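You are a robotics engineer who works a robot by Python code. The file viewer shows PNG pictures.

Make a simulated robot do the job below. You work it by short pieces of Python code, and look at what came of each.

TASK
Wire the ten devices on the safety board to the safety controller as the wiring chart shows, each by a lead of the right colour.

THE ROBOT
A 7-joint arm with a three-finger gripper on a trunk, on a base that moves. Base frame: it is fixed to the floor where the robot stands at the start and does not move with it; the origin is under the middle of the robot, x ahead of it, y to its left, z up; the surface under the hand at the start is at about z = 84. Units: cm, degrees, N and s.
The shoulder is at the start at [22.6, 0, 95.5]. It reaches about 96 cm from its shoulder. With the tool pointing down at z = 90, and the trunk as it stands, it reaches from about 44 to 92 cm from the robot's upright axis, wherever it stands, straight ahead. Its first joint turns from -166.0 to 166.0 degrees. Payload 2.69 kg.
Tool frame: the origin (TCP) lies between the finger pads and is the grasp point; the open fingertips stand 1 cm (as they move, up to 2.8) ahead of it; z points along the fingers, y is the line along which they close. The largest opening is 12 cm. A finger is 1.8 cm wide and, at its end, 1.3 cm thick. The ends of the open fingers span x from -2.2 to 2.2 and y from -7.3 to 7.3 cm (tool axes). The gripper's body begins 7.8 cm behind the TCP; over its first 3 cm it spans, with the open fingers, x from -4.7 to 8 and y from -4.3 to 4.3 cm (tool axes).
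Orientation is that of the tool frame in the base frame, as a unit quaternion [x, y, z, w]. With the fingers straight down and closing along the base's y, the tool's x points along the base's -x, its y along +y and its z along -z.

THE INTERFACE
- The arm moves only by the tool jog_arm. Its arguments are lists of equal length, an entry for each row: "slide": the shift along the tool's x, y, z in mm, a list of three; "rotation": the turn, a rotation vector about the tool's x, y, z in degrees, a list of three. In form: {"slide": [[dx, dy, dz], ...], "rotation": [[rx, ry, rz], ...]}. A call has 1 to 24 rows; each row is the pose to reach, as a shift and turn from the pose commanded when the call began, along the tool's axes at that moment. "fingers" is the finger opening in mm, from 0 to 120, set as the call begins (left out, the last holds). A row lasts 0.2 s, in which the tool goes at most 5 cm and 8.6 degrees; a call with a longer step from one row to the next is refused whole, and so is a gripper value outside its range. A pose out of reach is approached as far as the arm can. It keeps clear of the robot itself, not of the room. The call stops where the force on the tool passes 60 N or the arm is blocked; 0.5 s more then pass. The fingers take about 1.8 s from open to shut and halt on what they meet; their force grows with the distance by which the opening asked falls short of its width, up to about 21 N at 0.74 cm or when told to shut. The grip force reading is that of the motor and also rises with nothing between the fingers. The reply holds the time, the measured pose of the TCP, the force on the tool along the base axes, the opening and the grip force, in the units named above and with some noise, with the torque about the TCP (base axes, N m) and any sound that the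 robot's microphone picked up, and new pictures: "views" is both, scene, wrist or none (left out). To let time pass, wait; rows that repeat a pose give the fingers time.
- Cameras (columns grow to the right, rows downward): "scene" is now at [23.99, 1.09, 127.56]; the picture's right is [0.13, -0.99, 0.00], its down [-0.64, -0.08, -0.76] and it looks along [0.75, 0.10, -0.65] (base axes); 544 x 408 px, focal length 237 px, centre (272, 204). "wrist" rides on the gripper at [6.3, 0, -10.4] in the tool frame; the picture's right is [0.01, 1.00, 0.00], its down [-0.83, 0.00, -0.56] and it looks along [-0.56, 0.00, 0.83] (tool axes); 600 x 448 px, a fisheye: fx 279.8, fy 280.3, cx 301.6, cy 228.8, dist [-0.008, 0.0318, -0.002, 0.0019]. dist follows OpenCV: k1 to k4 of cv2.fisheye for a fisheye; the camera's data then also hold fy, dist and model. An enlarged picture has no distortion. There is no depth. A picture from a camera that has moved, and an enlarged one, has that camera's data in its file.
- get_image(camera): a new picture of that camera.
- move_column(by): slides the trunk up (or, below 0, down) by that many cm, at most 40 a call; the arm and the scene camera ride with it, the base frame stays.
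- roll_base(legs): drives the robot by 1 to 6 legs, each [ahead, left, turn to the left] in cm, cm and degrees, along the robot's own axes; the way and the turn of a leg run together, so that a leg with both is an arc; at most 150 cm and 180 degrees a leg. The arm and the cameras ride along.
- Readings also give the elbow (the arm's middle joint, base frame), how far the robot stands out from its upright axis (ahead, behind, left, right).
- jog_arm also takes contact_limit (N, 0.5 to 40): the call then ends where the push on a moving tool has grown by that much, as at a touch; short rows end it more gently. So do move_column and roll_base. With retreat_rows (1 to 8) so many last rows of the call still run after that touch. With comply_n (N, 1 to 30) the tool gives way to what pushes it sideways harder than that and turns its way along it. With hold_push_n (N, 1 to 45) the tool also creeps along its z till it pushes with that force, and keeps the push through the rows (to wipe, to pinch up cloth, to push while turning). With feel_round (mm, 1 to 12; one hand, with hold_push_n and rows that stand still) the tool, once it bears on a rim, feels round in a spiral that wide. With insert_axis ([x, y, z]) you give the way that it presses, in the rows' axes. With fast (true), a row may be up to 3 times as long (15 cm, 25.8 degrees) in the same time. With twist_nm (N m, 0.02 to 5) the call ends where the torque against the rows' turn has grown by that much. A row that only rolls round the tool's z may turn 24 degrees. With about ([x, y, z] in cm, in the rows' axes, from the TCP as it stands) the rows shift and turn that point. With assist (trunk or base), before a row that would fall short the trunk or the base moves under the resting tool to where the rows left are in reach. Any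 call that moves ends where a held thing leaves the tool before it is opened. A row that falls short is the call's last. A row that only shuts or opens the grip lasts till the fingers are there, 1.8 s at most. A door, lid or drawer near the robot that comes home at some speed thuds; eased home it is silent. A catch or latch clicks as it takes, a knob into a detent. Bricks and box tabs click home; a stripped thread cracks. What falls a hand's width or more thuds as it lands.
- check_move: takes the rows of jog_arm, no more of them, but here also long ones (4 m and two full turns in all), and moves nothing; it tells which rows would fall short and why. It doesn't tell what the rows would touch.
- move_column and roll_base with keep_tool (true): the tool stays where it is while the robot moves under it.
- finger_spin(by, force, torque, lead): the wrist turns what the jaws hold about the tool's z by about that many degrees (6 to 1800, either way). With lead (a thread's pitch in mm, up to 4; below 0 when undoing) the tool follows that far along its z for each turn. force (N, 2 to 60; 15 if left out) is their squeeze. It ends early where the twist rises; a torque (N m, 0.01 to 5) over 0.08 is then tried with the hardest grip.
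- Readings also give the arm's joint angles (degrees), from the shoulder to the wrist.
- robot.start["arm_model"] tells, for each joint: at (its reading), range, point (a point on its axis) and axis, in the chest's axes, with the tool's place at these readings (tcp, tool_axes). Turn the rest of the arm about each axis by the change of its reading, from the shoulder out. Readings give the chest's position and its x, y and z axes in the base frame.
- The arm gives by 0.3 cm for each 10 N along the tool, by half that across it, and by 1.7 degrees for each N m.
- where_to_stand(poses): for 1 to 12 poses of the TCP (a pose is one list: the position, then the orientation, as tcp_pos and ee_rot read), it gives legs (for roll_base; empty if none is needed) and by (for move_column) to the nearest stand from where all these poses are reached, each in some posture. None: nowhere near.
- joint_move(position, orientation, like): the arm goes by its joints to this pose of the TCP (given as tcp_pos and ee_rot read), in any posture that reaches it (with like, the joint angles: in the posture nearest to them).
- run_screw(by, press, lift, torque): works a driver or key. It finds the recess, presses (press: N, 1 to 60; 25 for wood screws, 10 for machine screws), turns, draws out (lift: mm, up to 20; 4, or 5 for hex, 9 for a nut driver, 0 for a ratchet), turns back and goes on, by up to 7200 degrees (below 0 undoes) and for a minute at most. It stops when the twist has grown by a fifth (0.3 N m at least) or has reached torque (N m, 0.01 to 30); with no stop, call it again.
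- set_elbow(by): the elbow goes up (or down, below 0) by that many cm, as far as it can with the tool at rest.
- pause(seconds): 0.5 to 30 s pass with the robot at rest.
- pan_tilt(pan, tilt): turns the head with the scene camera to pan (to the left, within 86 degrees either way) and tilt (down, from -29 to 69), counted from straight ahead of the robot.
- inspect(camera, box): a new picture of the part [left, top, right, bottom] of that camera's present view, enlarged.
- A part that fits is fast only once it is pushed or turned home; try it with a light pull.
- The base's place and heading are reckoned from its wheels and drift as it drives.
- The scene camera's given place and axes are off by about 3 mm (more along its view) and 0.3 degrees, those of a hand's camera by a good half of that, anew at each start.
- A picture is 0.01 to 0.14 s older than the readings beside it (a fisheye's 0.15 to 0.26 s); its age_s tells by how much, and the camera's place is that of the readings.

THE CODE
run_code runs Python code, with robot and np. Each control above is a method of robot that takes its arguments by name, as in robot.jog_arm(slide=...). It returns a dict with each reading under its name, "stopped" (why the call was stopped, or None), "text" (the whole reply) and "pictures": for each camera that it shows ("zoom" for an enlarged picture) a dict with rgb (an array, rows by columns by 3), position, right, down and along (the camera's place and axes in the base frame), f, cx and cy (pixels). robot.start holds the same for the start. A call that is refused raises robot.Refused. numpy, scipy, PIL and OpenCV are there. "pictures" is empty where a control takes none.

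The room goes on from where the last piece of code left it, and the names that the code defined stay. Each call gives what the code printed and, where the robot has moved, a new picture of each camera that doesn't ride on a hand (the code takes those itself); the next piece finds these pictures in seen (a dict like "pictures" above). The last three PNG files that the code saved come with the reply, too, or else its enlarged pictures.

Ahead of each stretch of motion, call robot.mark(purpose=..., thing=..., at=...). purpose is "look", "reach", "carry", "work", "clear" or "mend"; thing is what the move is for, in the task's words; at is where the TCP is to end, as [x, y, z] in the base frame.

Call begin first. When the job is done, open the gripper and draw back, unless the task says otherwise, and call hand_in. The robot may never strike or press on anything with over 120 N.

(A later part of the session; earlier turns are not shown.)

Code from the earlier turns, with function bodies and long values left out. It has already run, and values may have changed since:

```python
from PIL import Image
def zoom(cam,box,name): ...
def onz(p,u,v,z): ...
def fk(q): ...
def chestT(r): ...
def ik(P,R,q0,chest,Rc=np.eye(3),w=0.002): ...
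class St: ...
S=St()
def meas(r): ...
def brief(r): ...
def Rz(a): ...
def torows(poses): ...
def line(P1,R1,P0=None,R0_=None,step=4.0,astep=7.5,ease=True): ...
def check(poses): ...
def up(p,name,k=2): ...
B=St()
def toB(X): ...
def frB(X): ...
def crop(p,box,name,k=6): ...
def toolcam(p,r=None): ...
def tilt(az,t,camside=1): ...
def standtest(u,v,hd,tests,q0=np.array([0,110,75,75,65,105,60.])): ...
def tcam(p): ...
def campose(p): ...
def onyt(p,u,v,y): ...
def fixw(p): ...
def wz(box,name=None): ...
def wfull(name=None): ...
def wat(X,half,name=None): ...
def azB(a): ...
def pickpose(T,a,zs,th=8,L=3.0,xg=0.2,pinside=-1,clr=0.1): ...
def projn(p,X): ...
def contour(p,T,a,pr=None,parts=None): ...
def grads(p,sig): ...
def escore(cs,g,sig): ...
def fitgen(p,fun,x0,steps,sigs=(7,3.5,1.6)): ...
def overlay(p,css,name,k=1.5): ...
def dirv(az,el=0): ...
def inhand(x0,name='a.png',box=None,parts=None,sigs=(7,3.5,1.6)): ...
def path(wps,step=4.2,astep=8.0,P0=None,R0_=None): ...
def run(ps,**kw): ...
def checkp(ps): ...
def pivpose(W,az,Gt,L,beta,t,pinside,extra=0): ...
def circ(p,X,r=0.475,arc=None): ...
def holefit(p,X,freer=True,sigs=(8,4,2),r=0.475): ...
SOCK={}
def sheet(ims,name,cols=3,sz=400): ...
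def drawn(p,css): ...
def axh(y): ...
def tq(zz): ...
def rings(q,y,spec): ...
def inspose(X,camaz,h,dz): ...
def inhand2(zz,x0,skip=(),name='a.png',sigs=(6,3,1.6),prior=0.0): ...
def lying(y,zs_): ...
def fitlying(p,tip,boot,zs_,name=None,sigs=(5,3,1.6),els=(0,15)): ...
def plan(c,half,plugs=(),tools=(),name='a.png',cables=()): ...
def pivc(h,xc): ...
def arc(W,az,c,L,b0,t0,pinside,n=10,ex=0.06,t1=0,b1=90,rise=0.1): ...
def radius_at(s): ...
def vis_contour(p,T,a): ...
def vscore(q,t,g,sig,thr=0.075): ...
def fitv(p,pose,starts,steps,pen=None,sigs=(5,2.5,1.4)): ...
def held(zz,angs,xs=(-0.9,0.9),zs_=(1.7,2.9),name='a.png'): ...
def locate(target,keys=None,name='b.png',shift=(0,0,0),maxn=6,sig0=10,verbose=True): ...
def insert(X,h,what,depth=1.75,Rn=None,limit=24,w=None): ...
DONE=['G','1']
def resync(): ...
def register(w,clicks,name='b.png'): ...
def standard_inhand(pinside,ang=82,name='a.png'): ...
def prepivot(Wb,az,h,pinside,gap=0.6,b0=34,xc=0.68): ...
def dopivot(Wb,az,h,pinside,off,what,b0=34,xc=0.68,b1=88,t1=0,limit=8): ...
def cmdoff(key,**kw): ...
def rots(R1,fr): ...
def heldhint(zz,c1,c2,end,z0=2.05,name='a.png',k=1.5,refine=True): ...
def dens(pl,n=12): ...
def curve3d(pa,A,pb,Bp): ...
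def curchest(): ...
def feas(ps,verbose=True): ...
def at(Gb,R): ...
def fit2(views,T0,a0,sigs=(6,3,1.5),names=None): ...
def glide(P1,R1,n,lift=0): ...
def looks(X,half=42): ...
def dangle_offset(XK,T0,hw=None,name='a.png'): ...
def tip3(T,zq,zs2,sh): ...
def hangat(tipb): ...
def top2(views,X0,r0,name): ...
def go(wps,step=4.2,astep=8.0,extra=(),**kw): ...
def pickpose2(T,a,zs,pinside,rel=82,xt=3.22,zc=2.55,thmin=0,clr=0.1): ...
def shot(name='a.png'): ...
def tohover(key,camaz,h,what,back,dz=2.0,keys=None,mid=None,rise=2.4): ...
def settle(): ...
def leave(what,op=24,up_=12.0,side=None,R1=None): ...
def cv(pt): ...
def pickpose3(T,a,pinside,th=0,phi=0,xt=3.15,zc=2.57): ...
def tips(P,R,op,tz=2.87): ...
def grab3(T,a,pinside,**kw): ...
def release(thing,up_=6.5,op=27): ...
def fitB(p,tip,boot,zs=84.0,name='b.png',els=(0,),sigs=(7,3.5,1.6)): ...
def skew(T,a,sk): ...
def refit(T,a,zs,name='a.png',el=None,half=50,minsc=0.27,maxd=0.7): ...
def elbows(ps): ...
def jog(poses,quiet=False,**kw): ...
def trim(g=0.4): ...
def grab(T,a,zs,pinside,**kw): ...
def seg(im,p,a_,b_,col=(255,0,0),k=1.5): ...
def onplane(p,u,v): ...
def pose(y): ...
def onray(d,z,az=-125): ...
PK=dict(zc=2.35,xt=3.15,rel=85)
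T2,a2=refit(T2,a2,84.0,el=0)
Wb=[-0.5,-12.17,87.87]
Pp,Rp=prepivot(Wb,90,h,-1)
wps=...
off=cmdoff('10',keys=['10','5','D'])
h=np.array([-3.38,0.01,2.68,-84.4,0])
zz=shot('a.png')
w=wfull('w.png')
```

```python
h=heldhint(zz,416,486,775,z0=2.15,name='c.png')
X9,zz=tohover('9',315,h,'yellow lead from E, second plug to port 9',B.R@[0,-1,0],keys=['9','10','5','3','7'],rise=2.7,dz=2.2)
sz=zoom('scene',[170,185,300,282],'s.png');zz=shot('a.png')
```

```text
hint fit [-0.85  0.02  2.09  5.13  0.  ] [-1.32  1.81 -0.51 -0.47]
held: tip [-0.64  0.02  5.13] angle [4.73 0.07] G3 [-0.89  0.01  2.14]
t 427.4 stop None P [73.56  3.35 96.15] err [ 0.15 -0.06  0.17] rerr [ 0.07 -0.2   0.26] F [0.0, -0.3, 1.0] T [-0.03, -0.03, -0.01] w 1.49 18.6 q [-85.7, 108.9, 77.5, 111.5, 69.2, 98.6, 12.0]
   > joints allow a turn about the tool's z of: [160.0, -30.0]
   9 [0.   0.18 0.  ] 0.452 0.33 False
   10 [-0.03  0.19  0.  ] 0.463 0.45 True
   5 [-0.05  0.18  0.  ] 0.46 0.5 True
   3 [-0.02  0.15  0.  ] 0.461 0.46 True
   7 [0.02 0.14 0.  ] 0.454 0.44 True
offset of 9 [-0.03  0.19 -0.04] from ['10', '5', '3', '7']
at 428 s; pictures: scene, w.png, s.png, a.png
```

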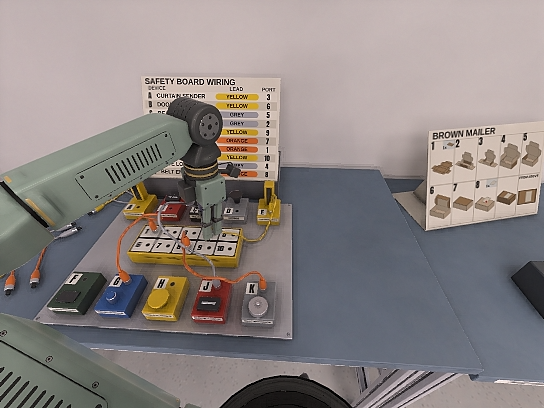

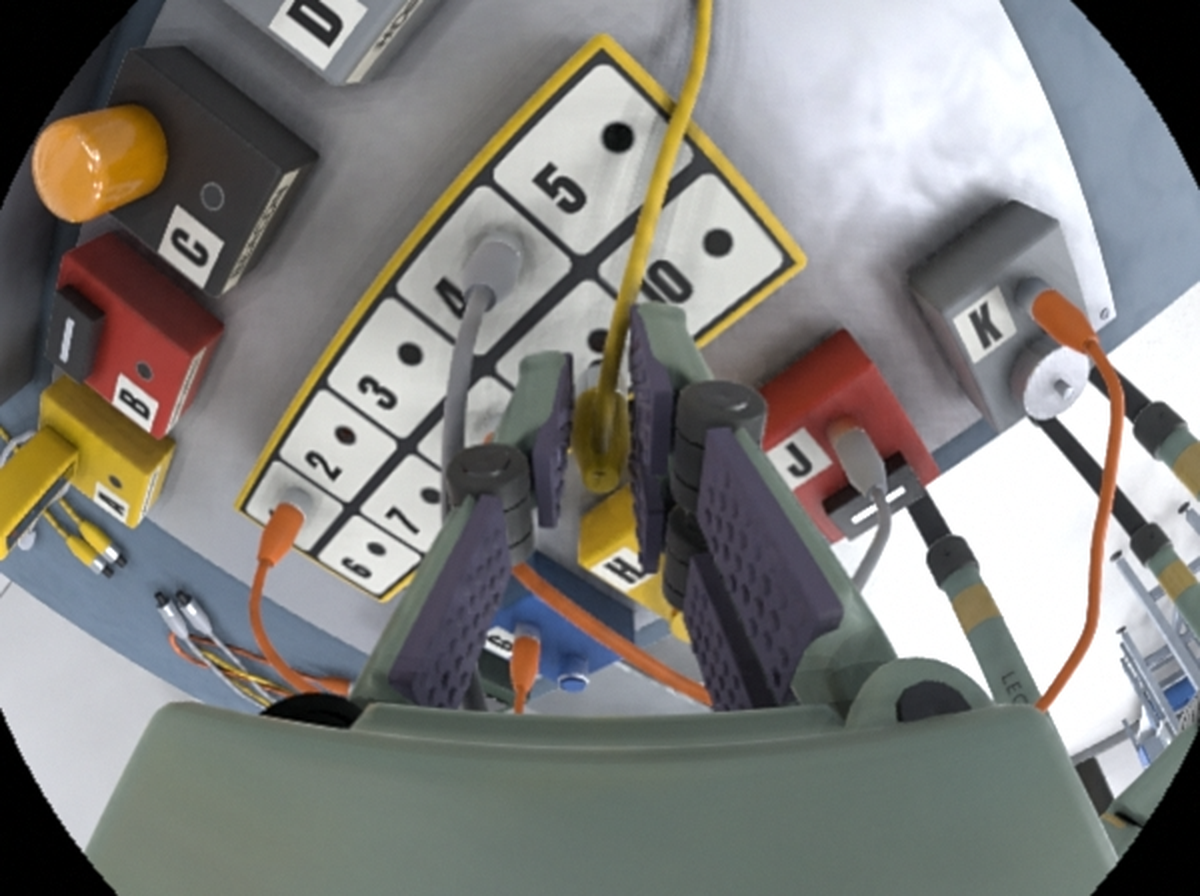

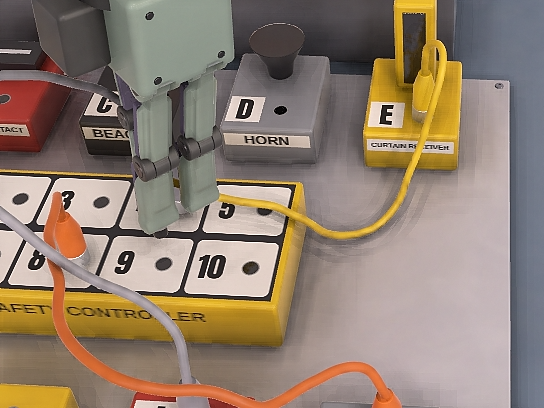

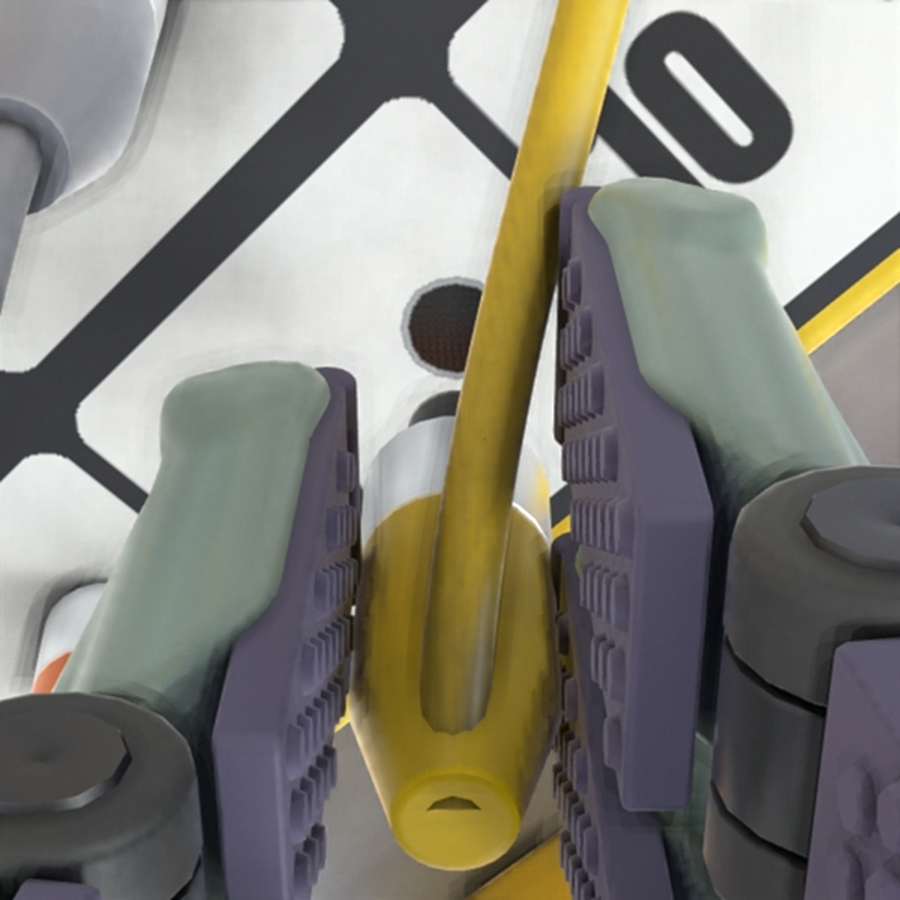

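```python
h=heldhint(zz,417,490,775,z0=2.15,name='c.png')
r,snap=insert(X9,h,'yellow lead from E, into port 9',Rn=inspose(X9,315,h,0)[1],depth=1.95,limit=28)
settle();brief(S.last);w=wfull('w.png');sz=zoom('scene',[150,185,300,297],'s.png')
```

```text
hint fit [-0.89  0.02  2.13  5.03  0.  ] [-0.37  0.51 -0.14 -0.13]
held: tip [-0.66  0.01  5.23] angle [ 5.3 -0. ] G3 [-0.93  0.01  2.24]
hole minus tip [-0.18  0.21 -2.4 ]
t 430.7 stop None P [73.34  3.46 92.47] err [ 0.03 -0.15  0.85] rerr [ 0.26 -0.39  0.09] F [-0.2, -0.6, 18.7] T [0.13, 0.1, 0.01] w 1.49 18.8 q [-85.7, 106.5, 81.3, 113.7, 72.8, 96.1, 11.3]
   > joints allow a turn about the tool's z of: [160.0, -60.0]
   > heard: snap
depth 1.1 SNAP
t 431.2 stop None P [73.35  3.45 92.45] err [ 0.04 -0.16  0.83] rerr [ 0.16 -0.34  0.1 ] F [0.2, -0.2, 18.8] T [0.18, 0.08, -0.02] w 1.49 18.8 q [-85.7, 106.5, 81.3, 113.7, 72.8, 96.1, 11.3]
   > mean force: [0.43, -0.17, 18.63]
at 431 s; pictures: scene, c.png, w.png, s.png
```

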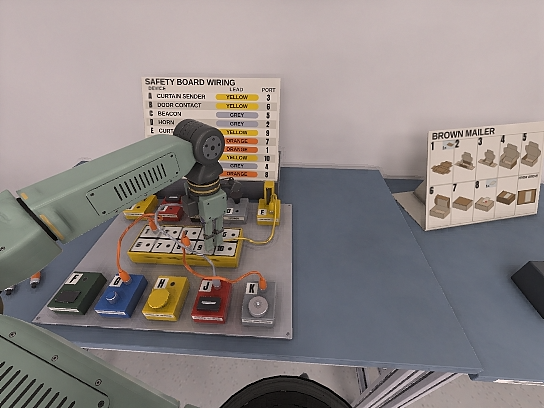

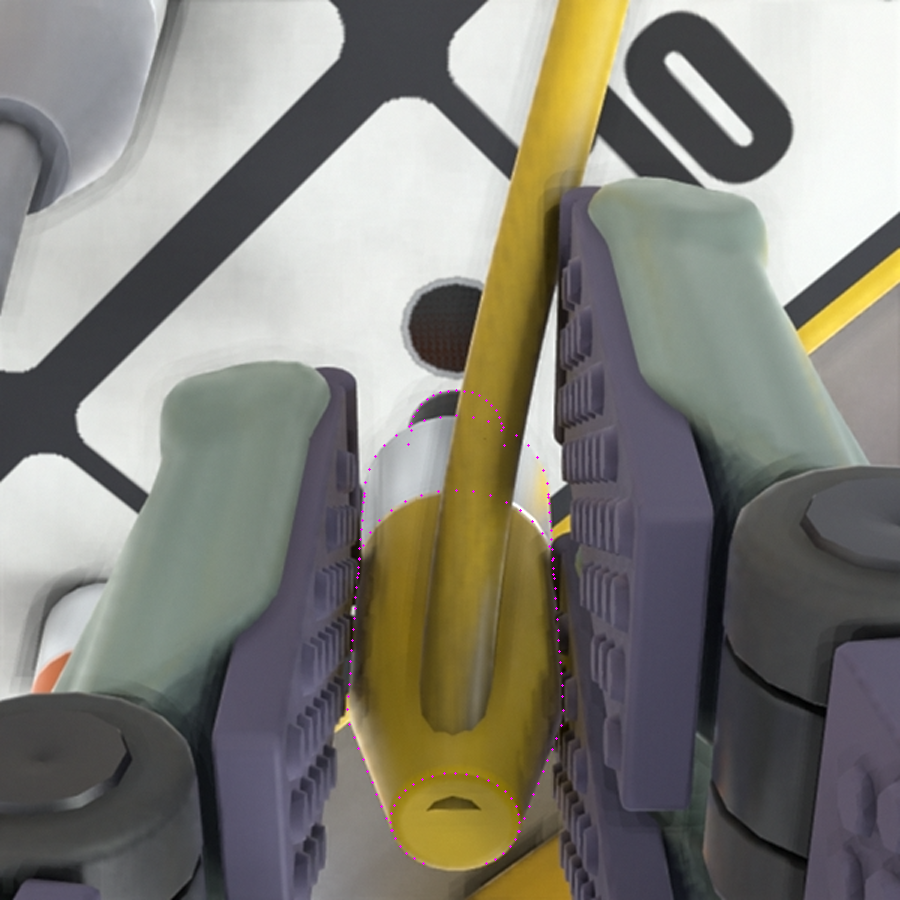

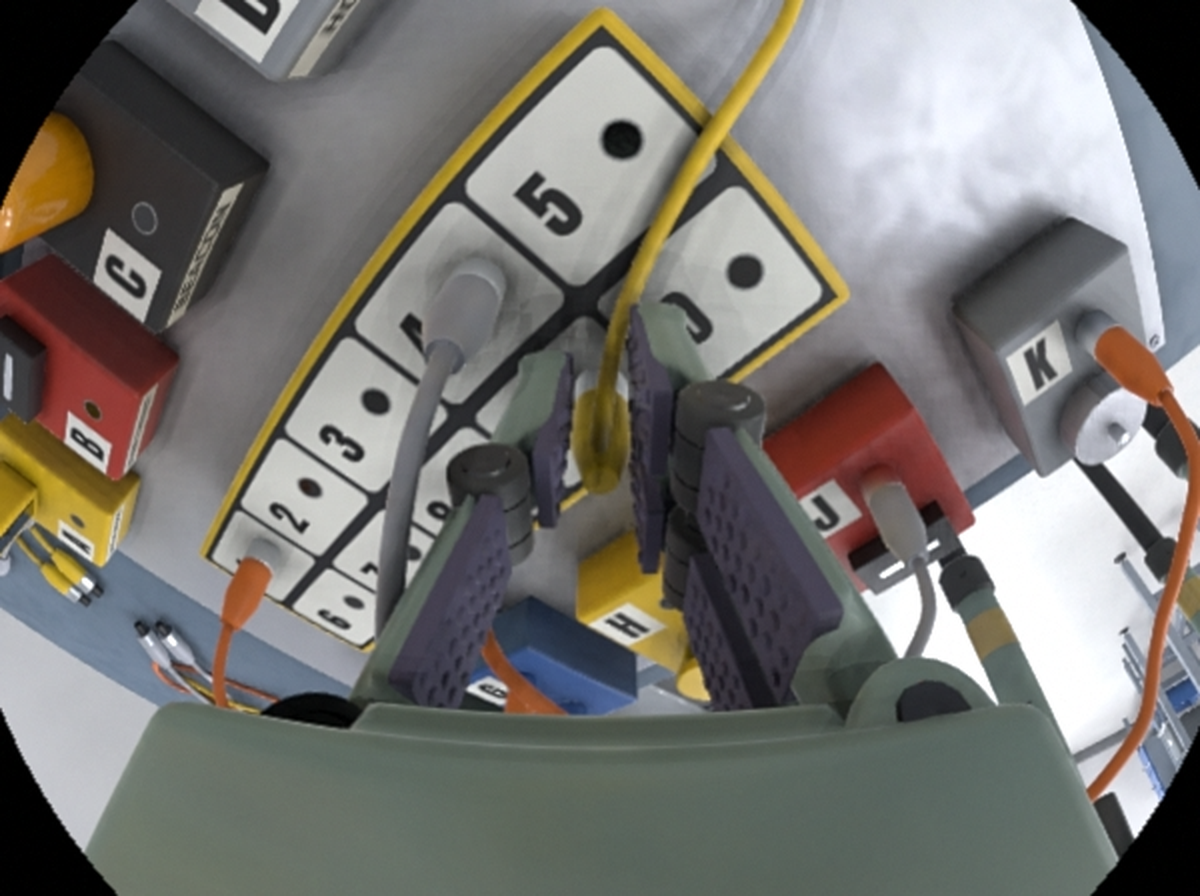

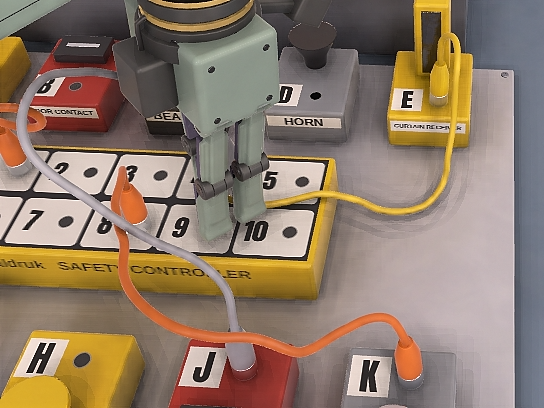

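```python
DONE.append('9')
release('yellow lead at port 9',14,22)
P0=S.P.copy()
r=go([(P0+[0,0,4.0],S.R),(P0+[0,0,9]+B.R@[0.3,-0.8,0],tilt(315,2,1))],step=3.5,contact_limit=5)
settle();w=wfull('w.png');sz=zoom('scene',[0,130,200,280+0],'s.png');sz2=zoom('scene',[110,185,300,327],'b.png')
```

```text
t 436.0 stop None P [ 73.38   2.73 101.44] err [-0.08 -0.04 -0.06] rerr [ 0.01 -0.45  0.16] F [0.1, 0.3, 0.7] T [-0.05, 0.01, 0.0] w 2.2 0.0 q [-86.3, 111.4, 71.6, 108.1, 64.4, 101.3, 13.3]
   > joints allow a turn about the tool's z of: [160.0, 0.0]
at 437 s; pictures: scene, w.png, s.png, b.png
```

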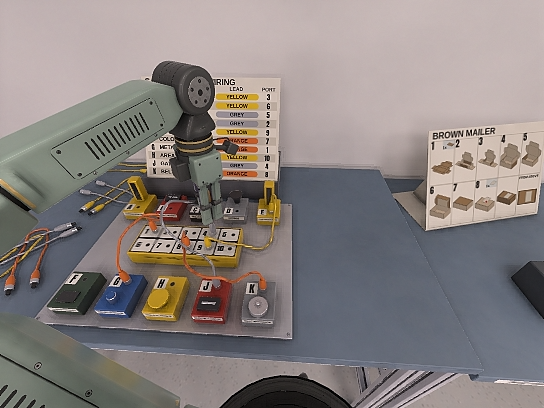

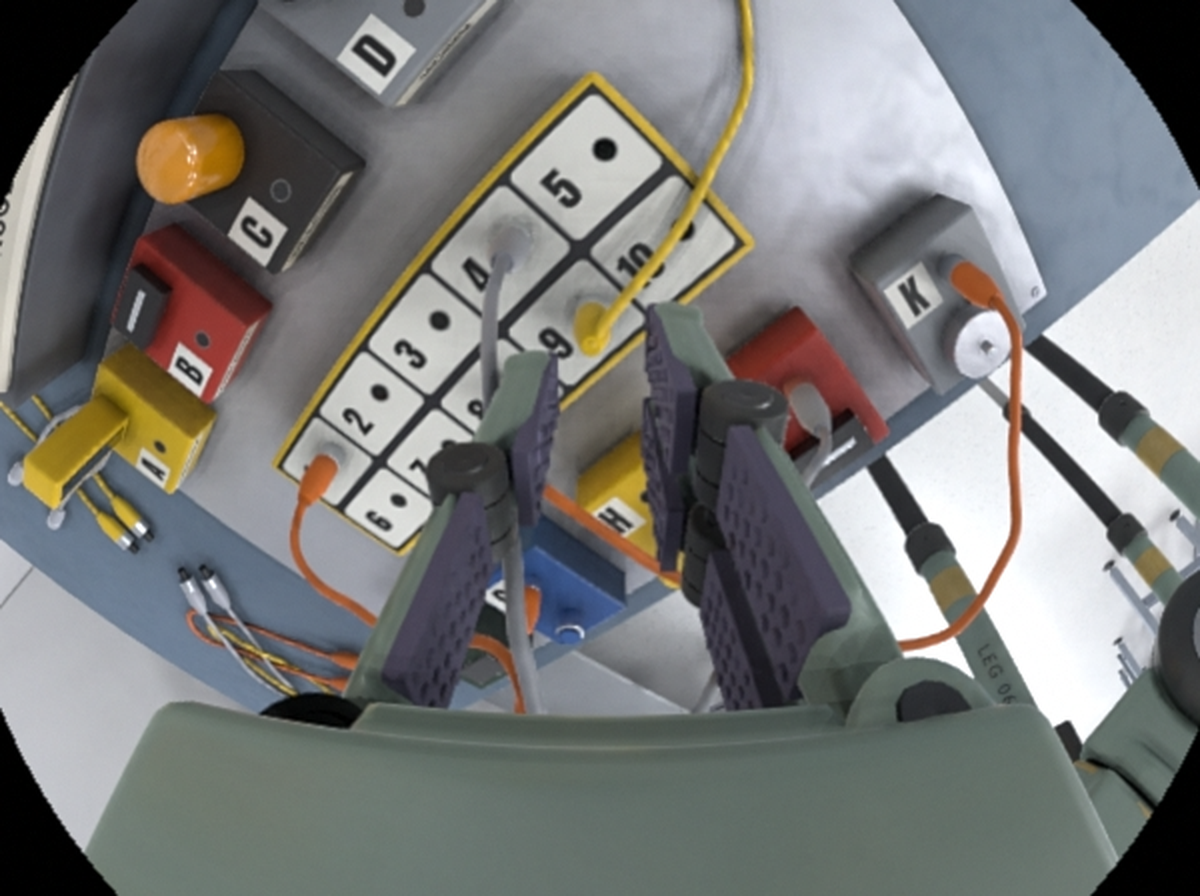

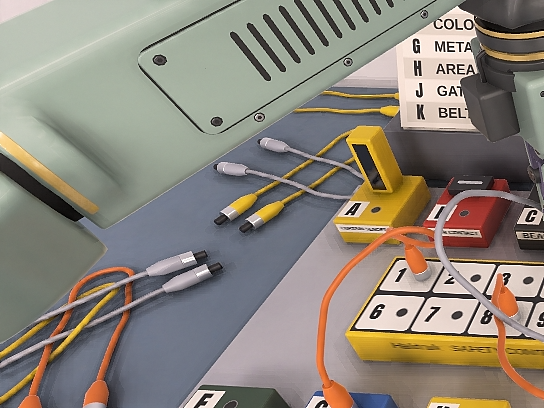

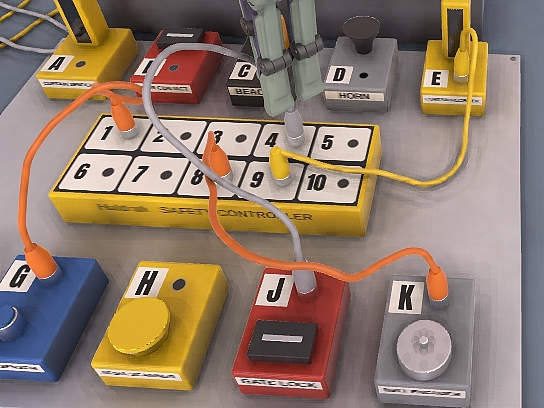

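```python
trim()
A=np.array([(492,290),(488,350),(515,560),(525,640),(535,705)])/2
Bp=np.array([(240,52),(200,46),(165,50),(150,75),(148,110),(165,145),(210,178),(260,200),(295,230),(302,265)])
C=curve3d(w,A,sz2,Bp)
A=np.array([(297,540),(320,590),(370,620),(490,645),(515,690)])/2
Bp=np.array([(112,100),(125,100),(140,97),(135,88),(100,85),(70,102),(35,145),(25,190),(25,240)])
C=curve3d(w,A,sz2,Bp)
for z_,t_ in((108,-6),(109.5,-8),(109.5,-12)):
    print(z_,t_,checkp(path([(frB([-3,-6,z_]),tilt(315,t_,1))])))
print(robot.start.keys())
im=robot.start['pictures']['scene']['rgb'];Image.fromarray(im).resize((1088,816),Image.BICUBIC).save('a.png')
```

```text
[246. 145.] [252. 196.] [ 1.19  0.21 82.03] 0.02
[244. 175.] [227. 185.] [-0.46  1.35 85.73] 0.1
[257.5 280. ] [233.  51.] [ -1.38  -3.42 102.89] 0.1
[262.5 320. ] [149. 113.] [ -5.65   1.86 100.35] 0.05
[267.5 352.5] [191.  47.] [ -3.65  -1.69 105.05] 0.01
[148.5 270. ] [ 44. 134.] [ 1.31 17.89 89.65] 0.0
[160. 295.] [ 70. 102.] [-0.4  12.21 95.75] 0.01
[185. 310.] [109.  86.] [-1.82  7.07 99.19] 0.0
[245.  322.5] [ 25. 215.] [-10.16  11.45  93.68] 0.02
[257.5 345. ] [138.  94.] [ -5.67   2.08 102.26] 0.0
108 -6 every row is in reach
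109.5 -8 every row is in reach
109.5 -12 every row is in reach
dict_keys(['stopped', 'text', 'time', 'tcp_pos', 'ee_rot', 'wrist_force', 'ft_torque', 'grip_width', 'finger_force', 'joint angles', 'elbow', 'trunk travel left (down, up)', 'robot x, y, heading', 'stands out', 'chest position', 'chest axes', 'head pan, tilt', 'pictures', 'arm_model'])
at 437 s; pictures: scene, a.png
```

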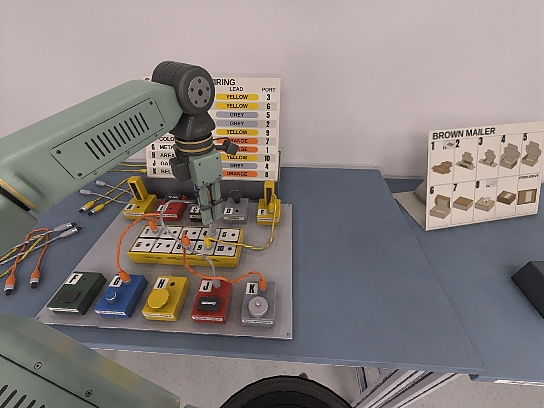

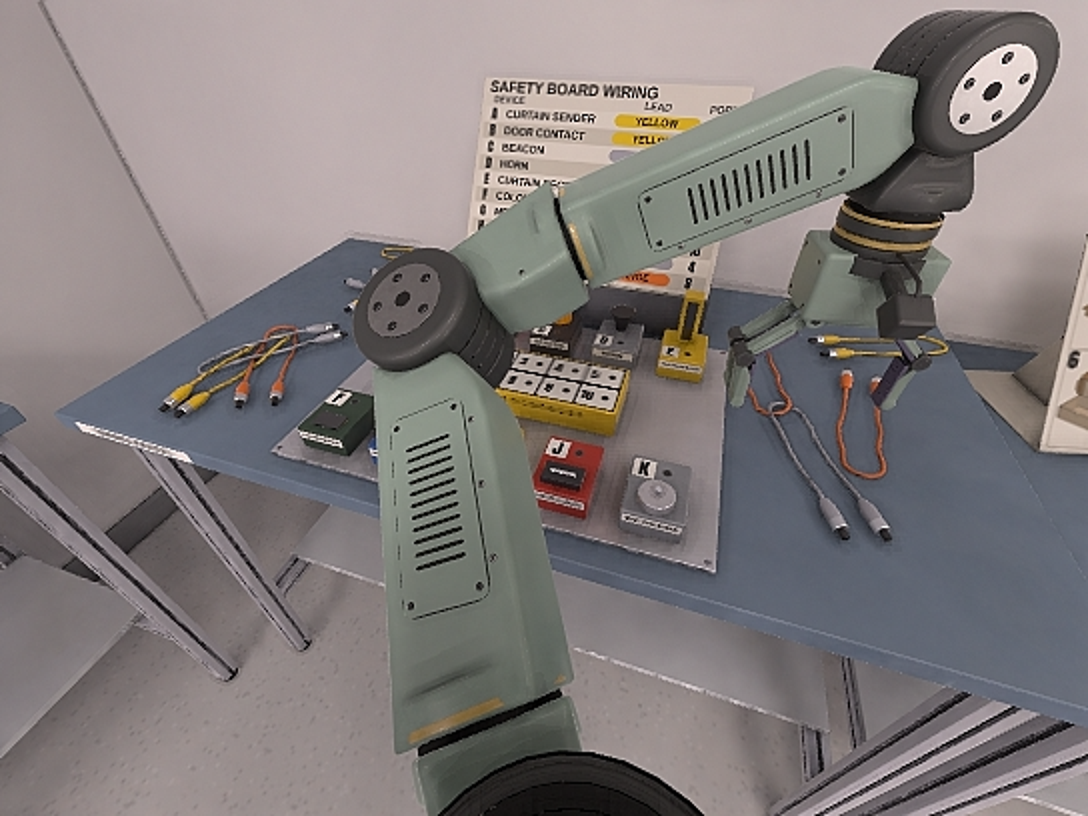

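```python
p0=robot.start['pictures']['scene']
for n,pt,zq in[('bench leg foot',(228,675),0),('table leg foot',(303,648),0),('bench top corner',(22,412),84),('bench top corner',(22,412),75),('bench shelf corner',(143,613),20),('bench shelf edge',(0,752),20),('table corner',(57,414),84),('shelf front',(575,650),20),('shelf front',(575,650),30),('shelf left',(297,555),20)]:
    print(n,zq,toB(onz(p0,pt[0]/2,pt[1]/2,zq)))
print(S.last['stands out'],toB(np.array([*S.last['robot x, y, heading'][:2],0])),azB(Rz(S.last['robot x, y, heading'][2])[:,0]))
```

```text
bench leg foot 0 [-29.16  72.29   0.  ]
table leg foot 0 [-18.02  58.84   0.  ]
bench top corner 84 [-24.09  67.78  84.  ]
bench top corner 75 [-18.84  85.3   75.  ]
bench shelf corner 20 [-27.71  87.54  20.  ]
bench shelf edge 20 [-56.23  88.68  20.  ]
table corner 84 [-22.9   62.68  84.  ]
shelf front 20 [-5.2  -9.95 20.  ]
shelf front 30 [ -9.32 -10.61  30.  ]
shelf left 20 [-4.21 63.88 20.  ]
[67.9, 30.6, 40.3, 30.6] [-62.61 -22.27   0.  ] -4.151257594777349
at 437 s; pictures: none, as the robot has not moved
```

```python
robot.mark(purpose='clear',thing='yellow lead at port 9',at=frB([-2.5,-6,109]).tolist())
r=go([(frB([-2.5,-6,109]),tilt(315,-7,1))],step=3.5,fingers=26)
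robot.mark(purpose='reach',thing='leads on the left of the board',at=frB([-2.5,38,109]).tolist())
r=robot.roll_base(legs=[[-3.1,43.9,0]]);S.last=r;print(r['text'][:600])
settle();resync();w=wfull('w.png');print(toB(S.P))
```

```text
t 437.6 stop None P [ 72.13   3.44 109.08] err [-0.07 -0.03  0.08] rerr [ 0.29 -0.27  0.09] F [0.5, -0.3, -0.2] T [-0.01, 0.0, 0.0] w 2.61 0.0 q [-91.0, 112.0, 61.0, 103.8, 58.2, 103.5, 16.0]
   > joints allow a turn about the tool's z of: [160.0, 0.0]
time: 441.4
tcp_pos: [80.41, 45.5, 109.03]
ee_rot: [0.881, -0.47, 0.054, 0.026]
wrist_force: [-0.6, 0.2, -0.1]
ft_torque: [-0.01, -0.04, 0.03]
grip_width: 2.61
finger_force: 0.2
joint angles: [-90.9, 112.0, 61.1, 103.8, 58.2, 103.6, 16.0]
elbow: [51.28, 66.37, 118.37]
trunk travel left (down, up): [-61.0, 0.4]
robot x, y, heading: [18.0, 41.2, -15.3]
stands out: [65.1, 30.6, 40.2, 30.6]
chest position: [30.4, 38.23, 103.25]
chest axes: [[0.9637, -0.267, 0.0001], [0.267, 0.9637, -0.0006], [0.0, 0.0006, 1.0]]
head pan, tilt: [7.4, 40.6]
[ -1.88  36.71 109.15]
at 442 s; pictures: scene, w.png
```

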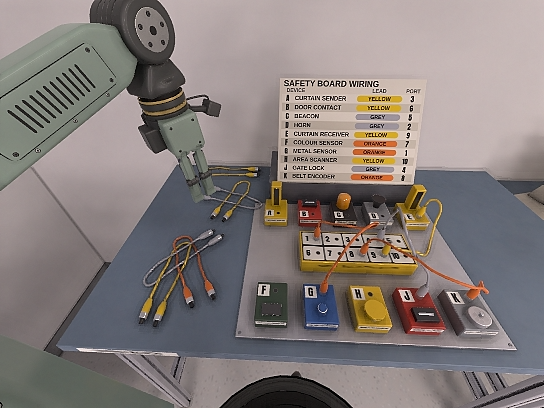

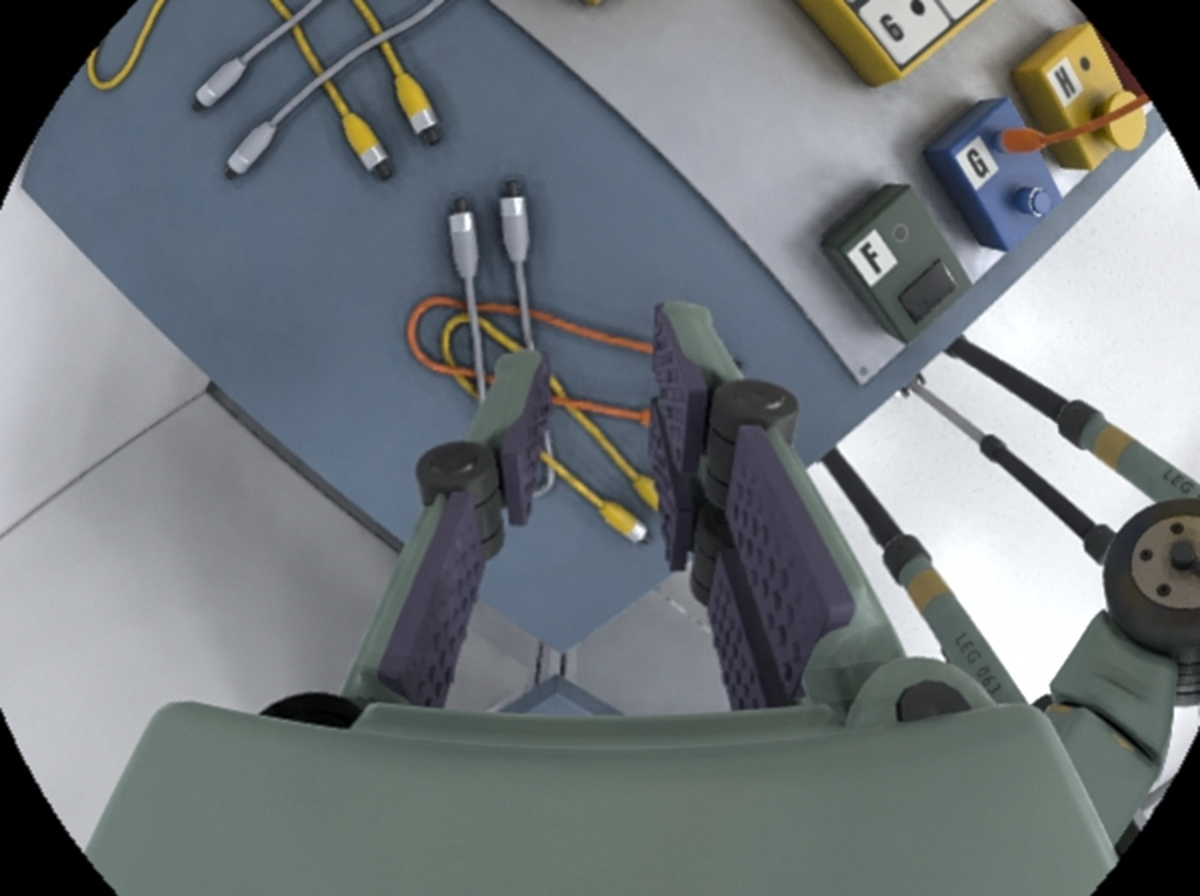

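```python
y=register(w,{'F':(900,232),'H':(1085,63),'6':(918,6)},name=None)
ps_=robot.get_image(camera='scene')['pictures']['scene']
got=[];ims=[]
for k in ['A','B','C','D','F','H','2','5','6','7','10']:
    c=projn(ps_,np.array([frB(SOCK[k])+y[:3]*0]))[0];zq=zoom('scene',[c[0]-16,c[1]-12,c[0]+16,c[1]+12],'z.png')
    X0=Rz(y[3])@B.R@SOCK[k]+B.o+y[:3]
    X,rr,sc=holefit(zq,X0,sigs=(10,5,3),r=0.46);print(k,toB(X)-SOCK[k],round(rr,2),round(sc,2));ims.append(drawn(zq,[circ(zq,X,rr)]))
    if abs(rr-.47)<.06 and sc>.2: got.append((k,X))
sheet(ims,'b.png',cols=4,sz=220)
sz=zoom('scene',[120,220,260,335],'s.png');sz2=zoom('scene',[180,155,290,237],'a.png')
```

```text
F [0.13 0.49 0.  ] 0.498 0.3 False
H [-0.02  0.43  0.  ] 0.462 0.44 True
6 [0.1  0.54 0.  ] 0.47 0.49 True
shift [ 0.28  0.76  0.38 -0.01] rms 2.036196244388196e-13
A [-0.06  0.46  0.38] 0.45 0.54
B [-0.09  0.47  0.38] 0.44 0.39
C [0.15 1.41 0.38] 0.42 0.19
D [-0.18  0.5   0.38] 0.45 0.4
F [-0.08  0.55  0.38] 0.49 0.33
H [-0.16  0.51  0.38] 0.46 0.42
2 [-0.23  0.52  0.38] 0.48 0.48
5 [-0.29  0.56  0.38] 0.48 0.49
6 [-0.18  0.52  0.38] 0.48 0.48
7 [-0.19  0.57  0.38] 0.46 0.37
10 [-0.32  0.63  0.38] 0.44 0.4
at 442 s; pictures: b.png, s.png, a.png
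```

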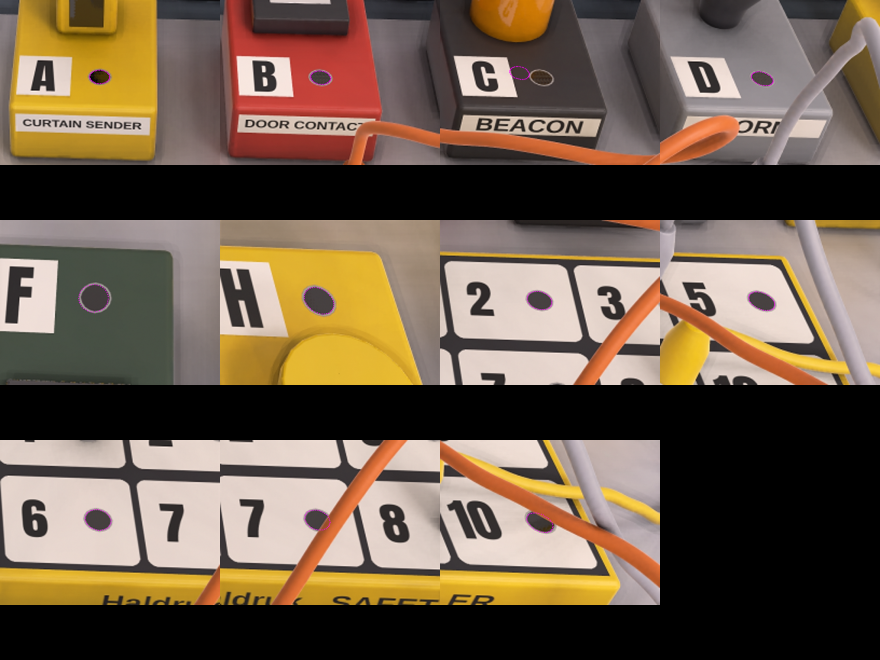

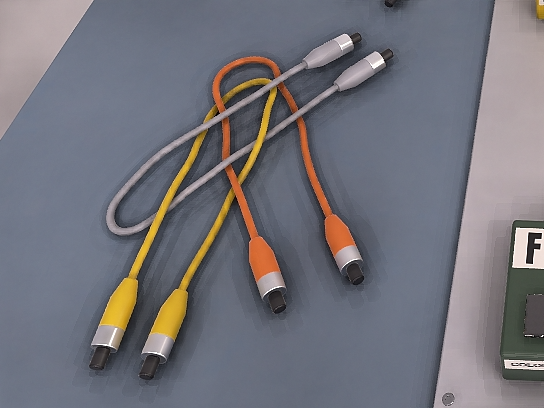

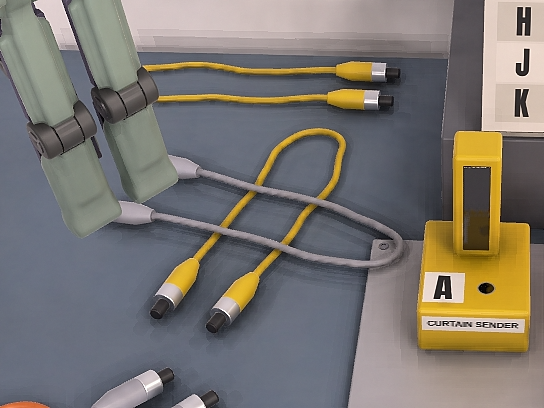

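```python
B.o=B.o+B.R@np.array([0.07,0.45,0])
sp=zoom('scene',[143,230,215,284],'s.png');z=wz([195,135,295,235],'a.png')
```

```text
at 442 s; pictures: s.png, a.png
```

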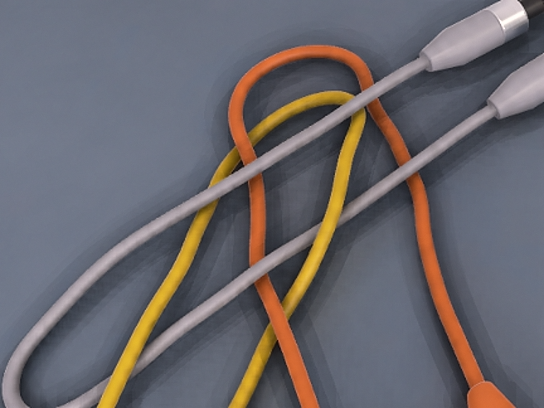

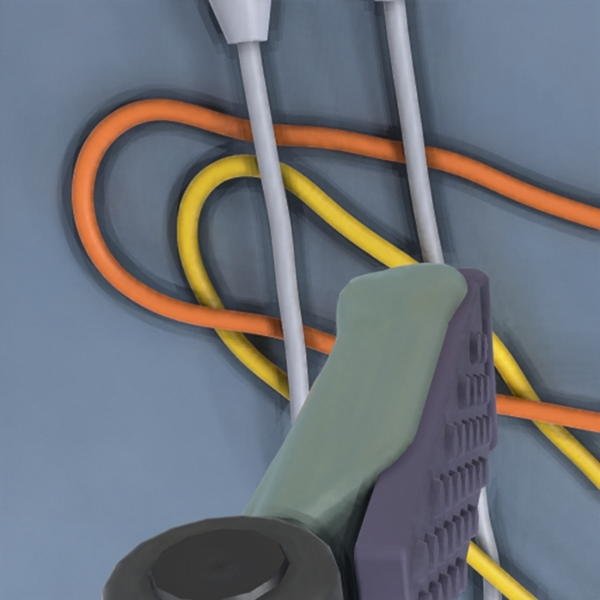

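```python
w=wfull()
z=wz([205,75,285,155],'z.png')
def fitW(z,w,tip,boot,name,zs=84.0,els=(0,)):
    t_=projn(z,np.array([onz(w,tip[0]/2,tip[1]/2,zs+.75),onz(w,boot[0]/2,boot[1]/2,zs+.75)]))
    return fitlying(z,t_[0],t_[1],zs,name,sigs=(7,4,2.5,1.6),els=els)
Tg1,ag1=fitW(z,w,(460,200),(468,278),'a.png')
Tg2,ag2=fitW(z,w,(512,182),(517,262),'b.png')
print('spacing',np.cross(Tg2-2.5*ag2-Tg1,ag1)[2])
P,R=pickpose2(Tg1,ag1,84.0,1,**PK)
print(toB(np.array(S.last['chest position'])))
ps=path([(P+[0,0,3],R),(P,R)]);print(checkp(ps));feas(ps[-1:])
def lean(pinaz,t): return tilt(pinaz+180,t,-1)
wps=[(P+[0,0,3],R),(P,R),(frB([2,44,97]),lean(315,20)),(frB([-11,52,110]),lean(350,40)),(frB([-19,56,122]),lean(385,58)),(frB([-6,47,130]),lean(385,65)),(frB([3,38,124]),lean(370,55)),(frB([1,28,106]),lean(320,20)),prepivot([-2.4,14.6,87.87],-90,np.array([3.15,0,2.62,85,0]),1)]
ps=path(wps);print(len(ps));feas(ps[8::2]);print(elbows(ps))
```

```text
tip [ 8.22 38.91 84.55] boot [ 4.34 42.1  85.42] az -39.5 el 9.8 score 0.363
tip [ 6.46 35.9  84.72] boot [ 2.66 39.29 84.87] az -41.7 el 1.8 score 0.356
spacing 3.2930685396688437
pick: tilt 0 finger clearance 0.53 tip in tool [ 3.15 -0.    2.78]
[-49.99  20.22 103.27]
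every row is in reach
[ 5.79 40.91 87.33] [-81.  99.  86. 101.  80.  92.  14.] 0.0
44
[ 2.59 43.55 95.85] [-95.  96.  72. 104.  72.  90.  27.] 0.0
[ -1.94  46.65 101.72] [-106.   95.   63.  108.   68.   88.   21.] 0.0
[ -7.63  50.1  106.62] [-118.   93.   56.  112.   66.   86.   13.] 0.0
[-12.26  52.67 111.53] [-126.   92.   49.  115.   65.   84.    4.] 0.0
[-16.49  54.79 116.58] [-134.   93.   42.  117.   68.   80.   -6.] 0.0
[-18.94  55.97 121.29] [-139.   95.   38.  119.   73.   76.  -19.] 0.0
[-14.85  53.33 126.6 ] [-136.  104.   35.  117.   76.   73.  -28.] 0.0
[ -8.47  48.92 129.58] [-130.  113.   36.  116.   79.   69.  -39.] 0.0
[ -2.15  43.78 128.85] [-122.  119.   40.  115.   79.   66.  -43.] 0.0
[  2.77  38.63 124.65] [-113.  121.   47.  115.   76.   64.  -42.] 0.0
[  3.18  35.1  120.06] [-107.  118.   50.  115.   70.   68.  -29.] 0.0
[  2.64  32.5  115.05] [-102.  115.   53.  115.   65.   73.  -17.] 0.0
[  1.74  30.2  110.04] [-96. 112.  58. 115.  61.  79.  -6.] 0.0
[  0.94  27.78 105.66] [-90. 111.  63. 115.  58.  84.   2.] 0.0
[  0.26  25.19 101.83] [-83. 115.  69. 117.  61.  88.   7.] 0.0
[-0.48 22.62 98.25] [-74. 118.  75. 120.  65.  91.  10.] 0.0
[-1.3  20.07 94.97] [-64. 120.  82. 121.  68.  94.  13.] 0.0
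[-2.17 17.54 92.03] [-51. 121.  91. 122.  71.  99.  15.] 0.0
[-54.33  52.35 107.12]
at 442 s; pictures: scene, z.png, a.png, b.png
```

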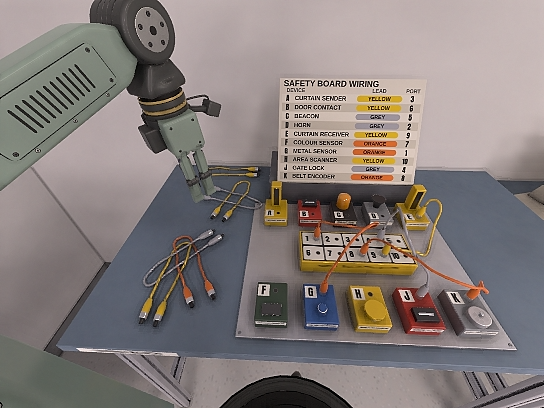

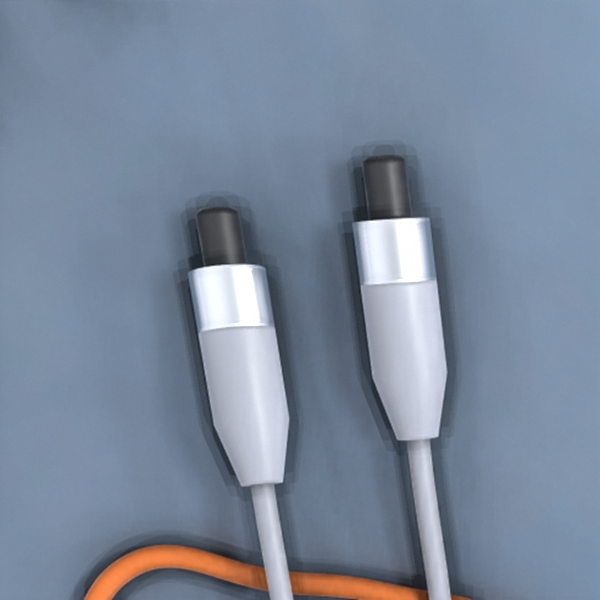

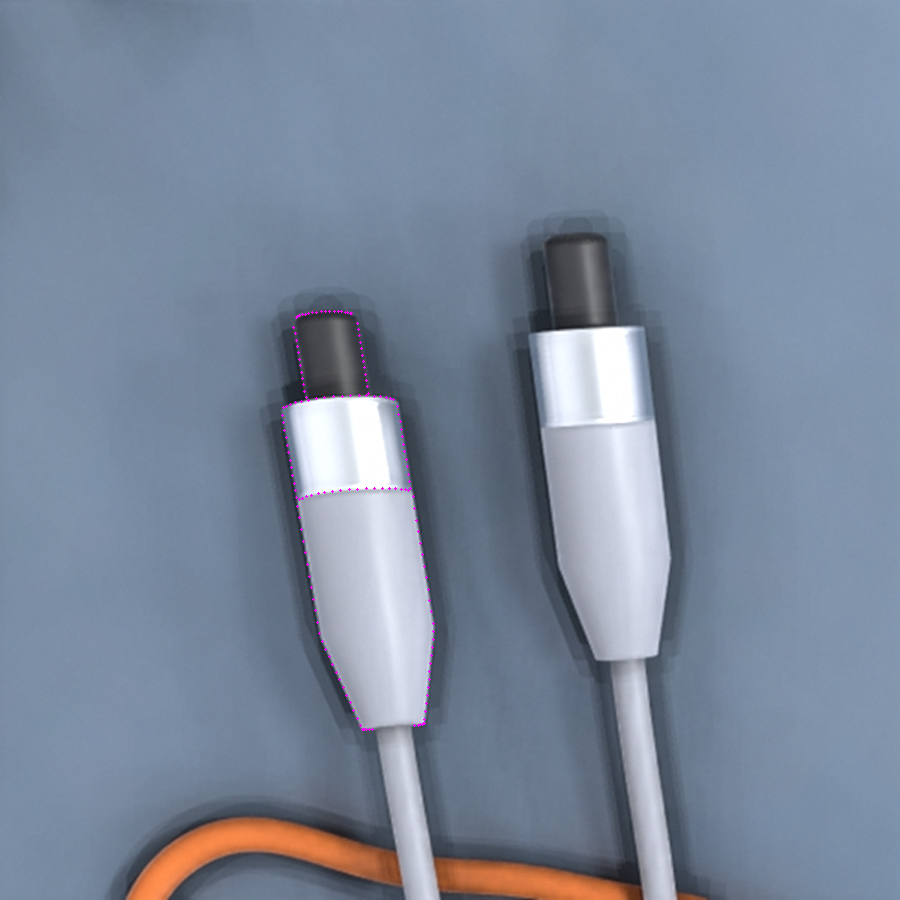

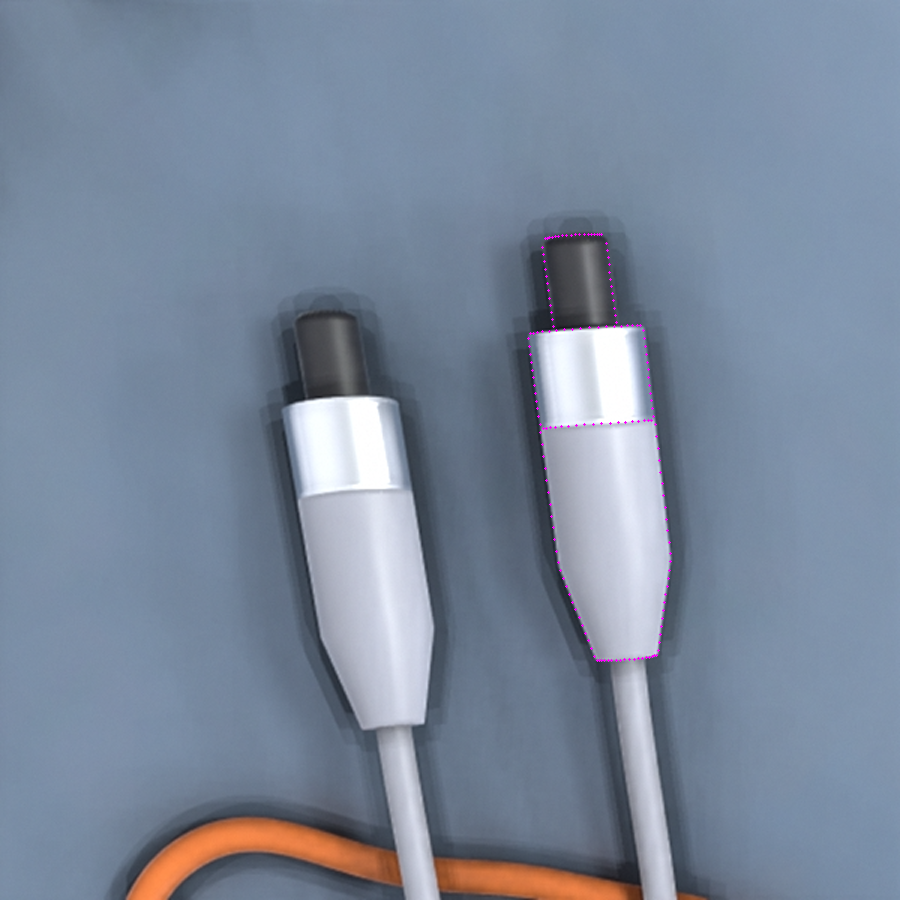

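```python
P,R=pickpose2(Tg1,ag1,84.0,1,**PK)
robot.mark(purpose='reach',thing='grey lead for C-5, first plug',at=P.tolist())
r=go([(P+[0,0,9]+B.R@[-1.5,-0.8,0],rots(R,[0.8])[0]),(P+[0,0,2.6],R)],extra=[(P,R)],fingers=21)
settle();w=wfull('w.png');Tg1,ag1=refit(Tg1,ag1,84.0,el=9.8)
```

```text
pick: tilt 0 finger clearance 0.53 tip in tool [ 3.15 -0.    2.78]
t 444.1 stop None P [88.82 48.69 89.81] err [-0.1   0.13 -0.12] rerr [0.05 0.1  0.29] F [0.2, -0.5, -0.1] T [0.0, 0.03, 0.02] w 2.09 0.0 q [-81.6, 101.8, 85.1, 100.0, 77.5, 92.7, 15.0]
   > joints allow a turn about the tool's z of: [150.0, -150.0]
refit tip [ 8.26 38.98 84.55] az -39.6 el 9.8 score 0.323 moved [0.04 0.07 0.  ]
at 445 s; pictures: scene, w.png, a.png
```

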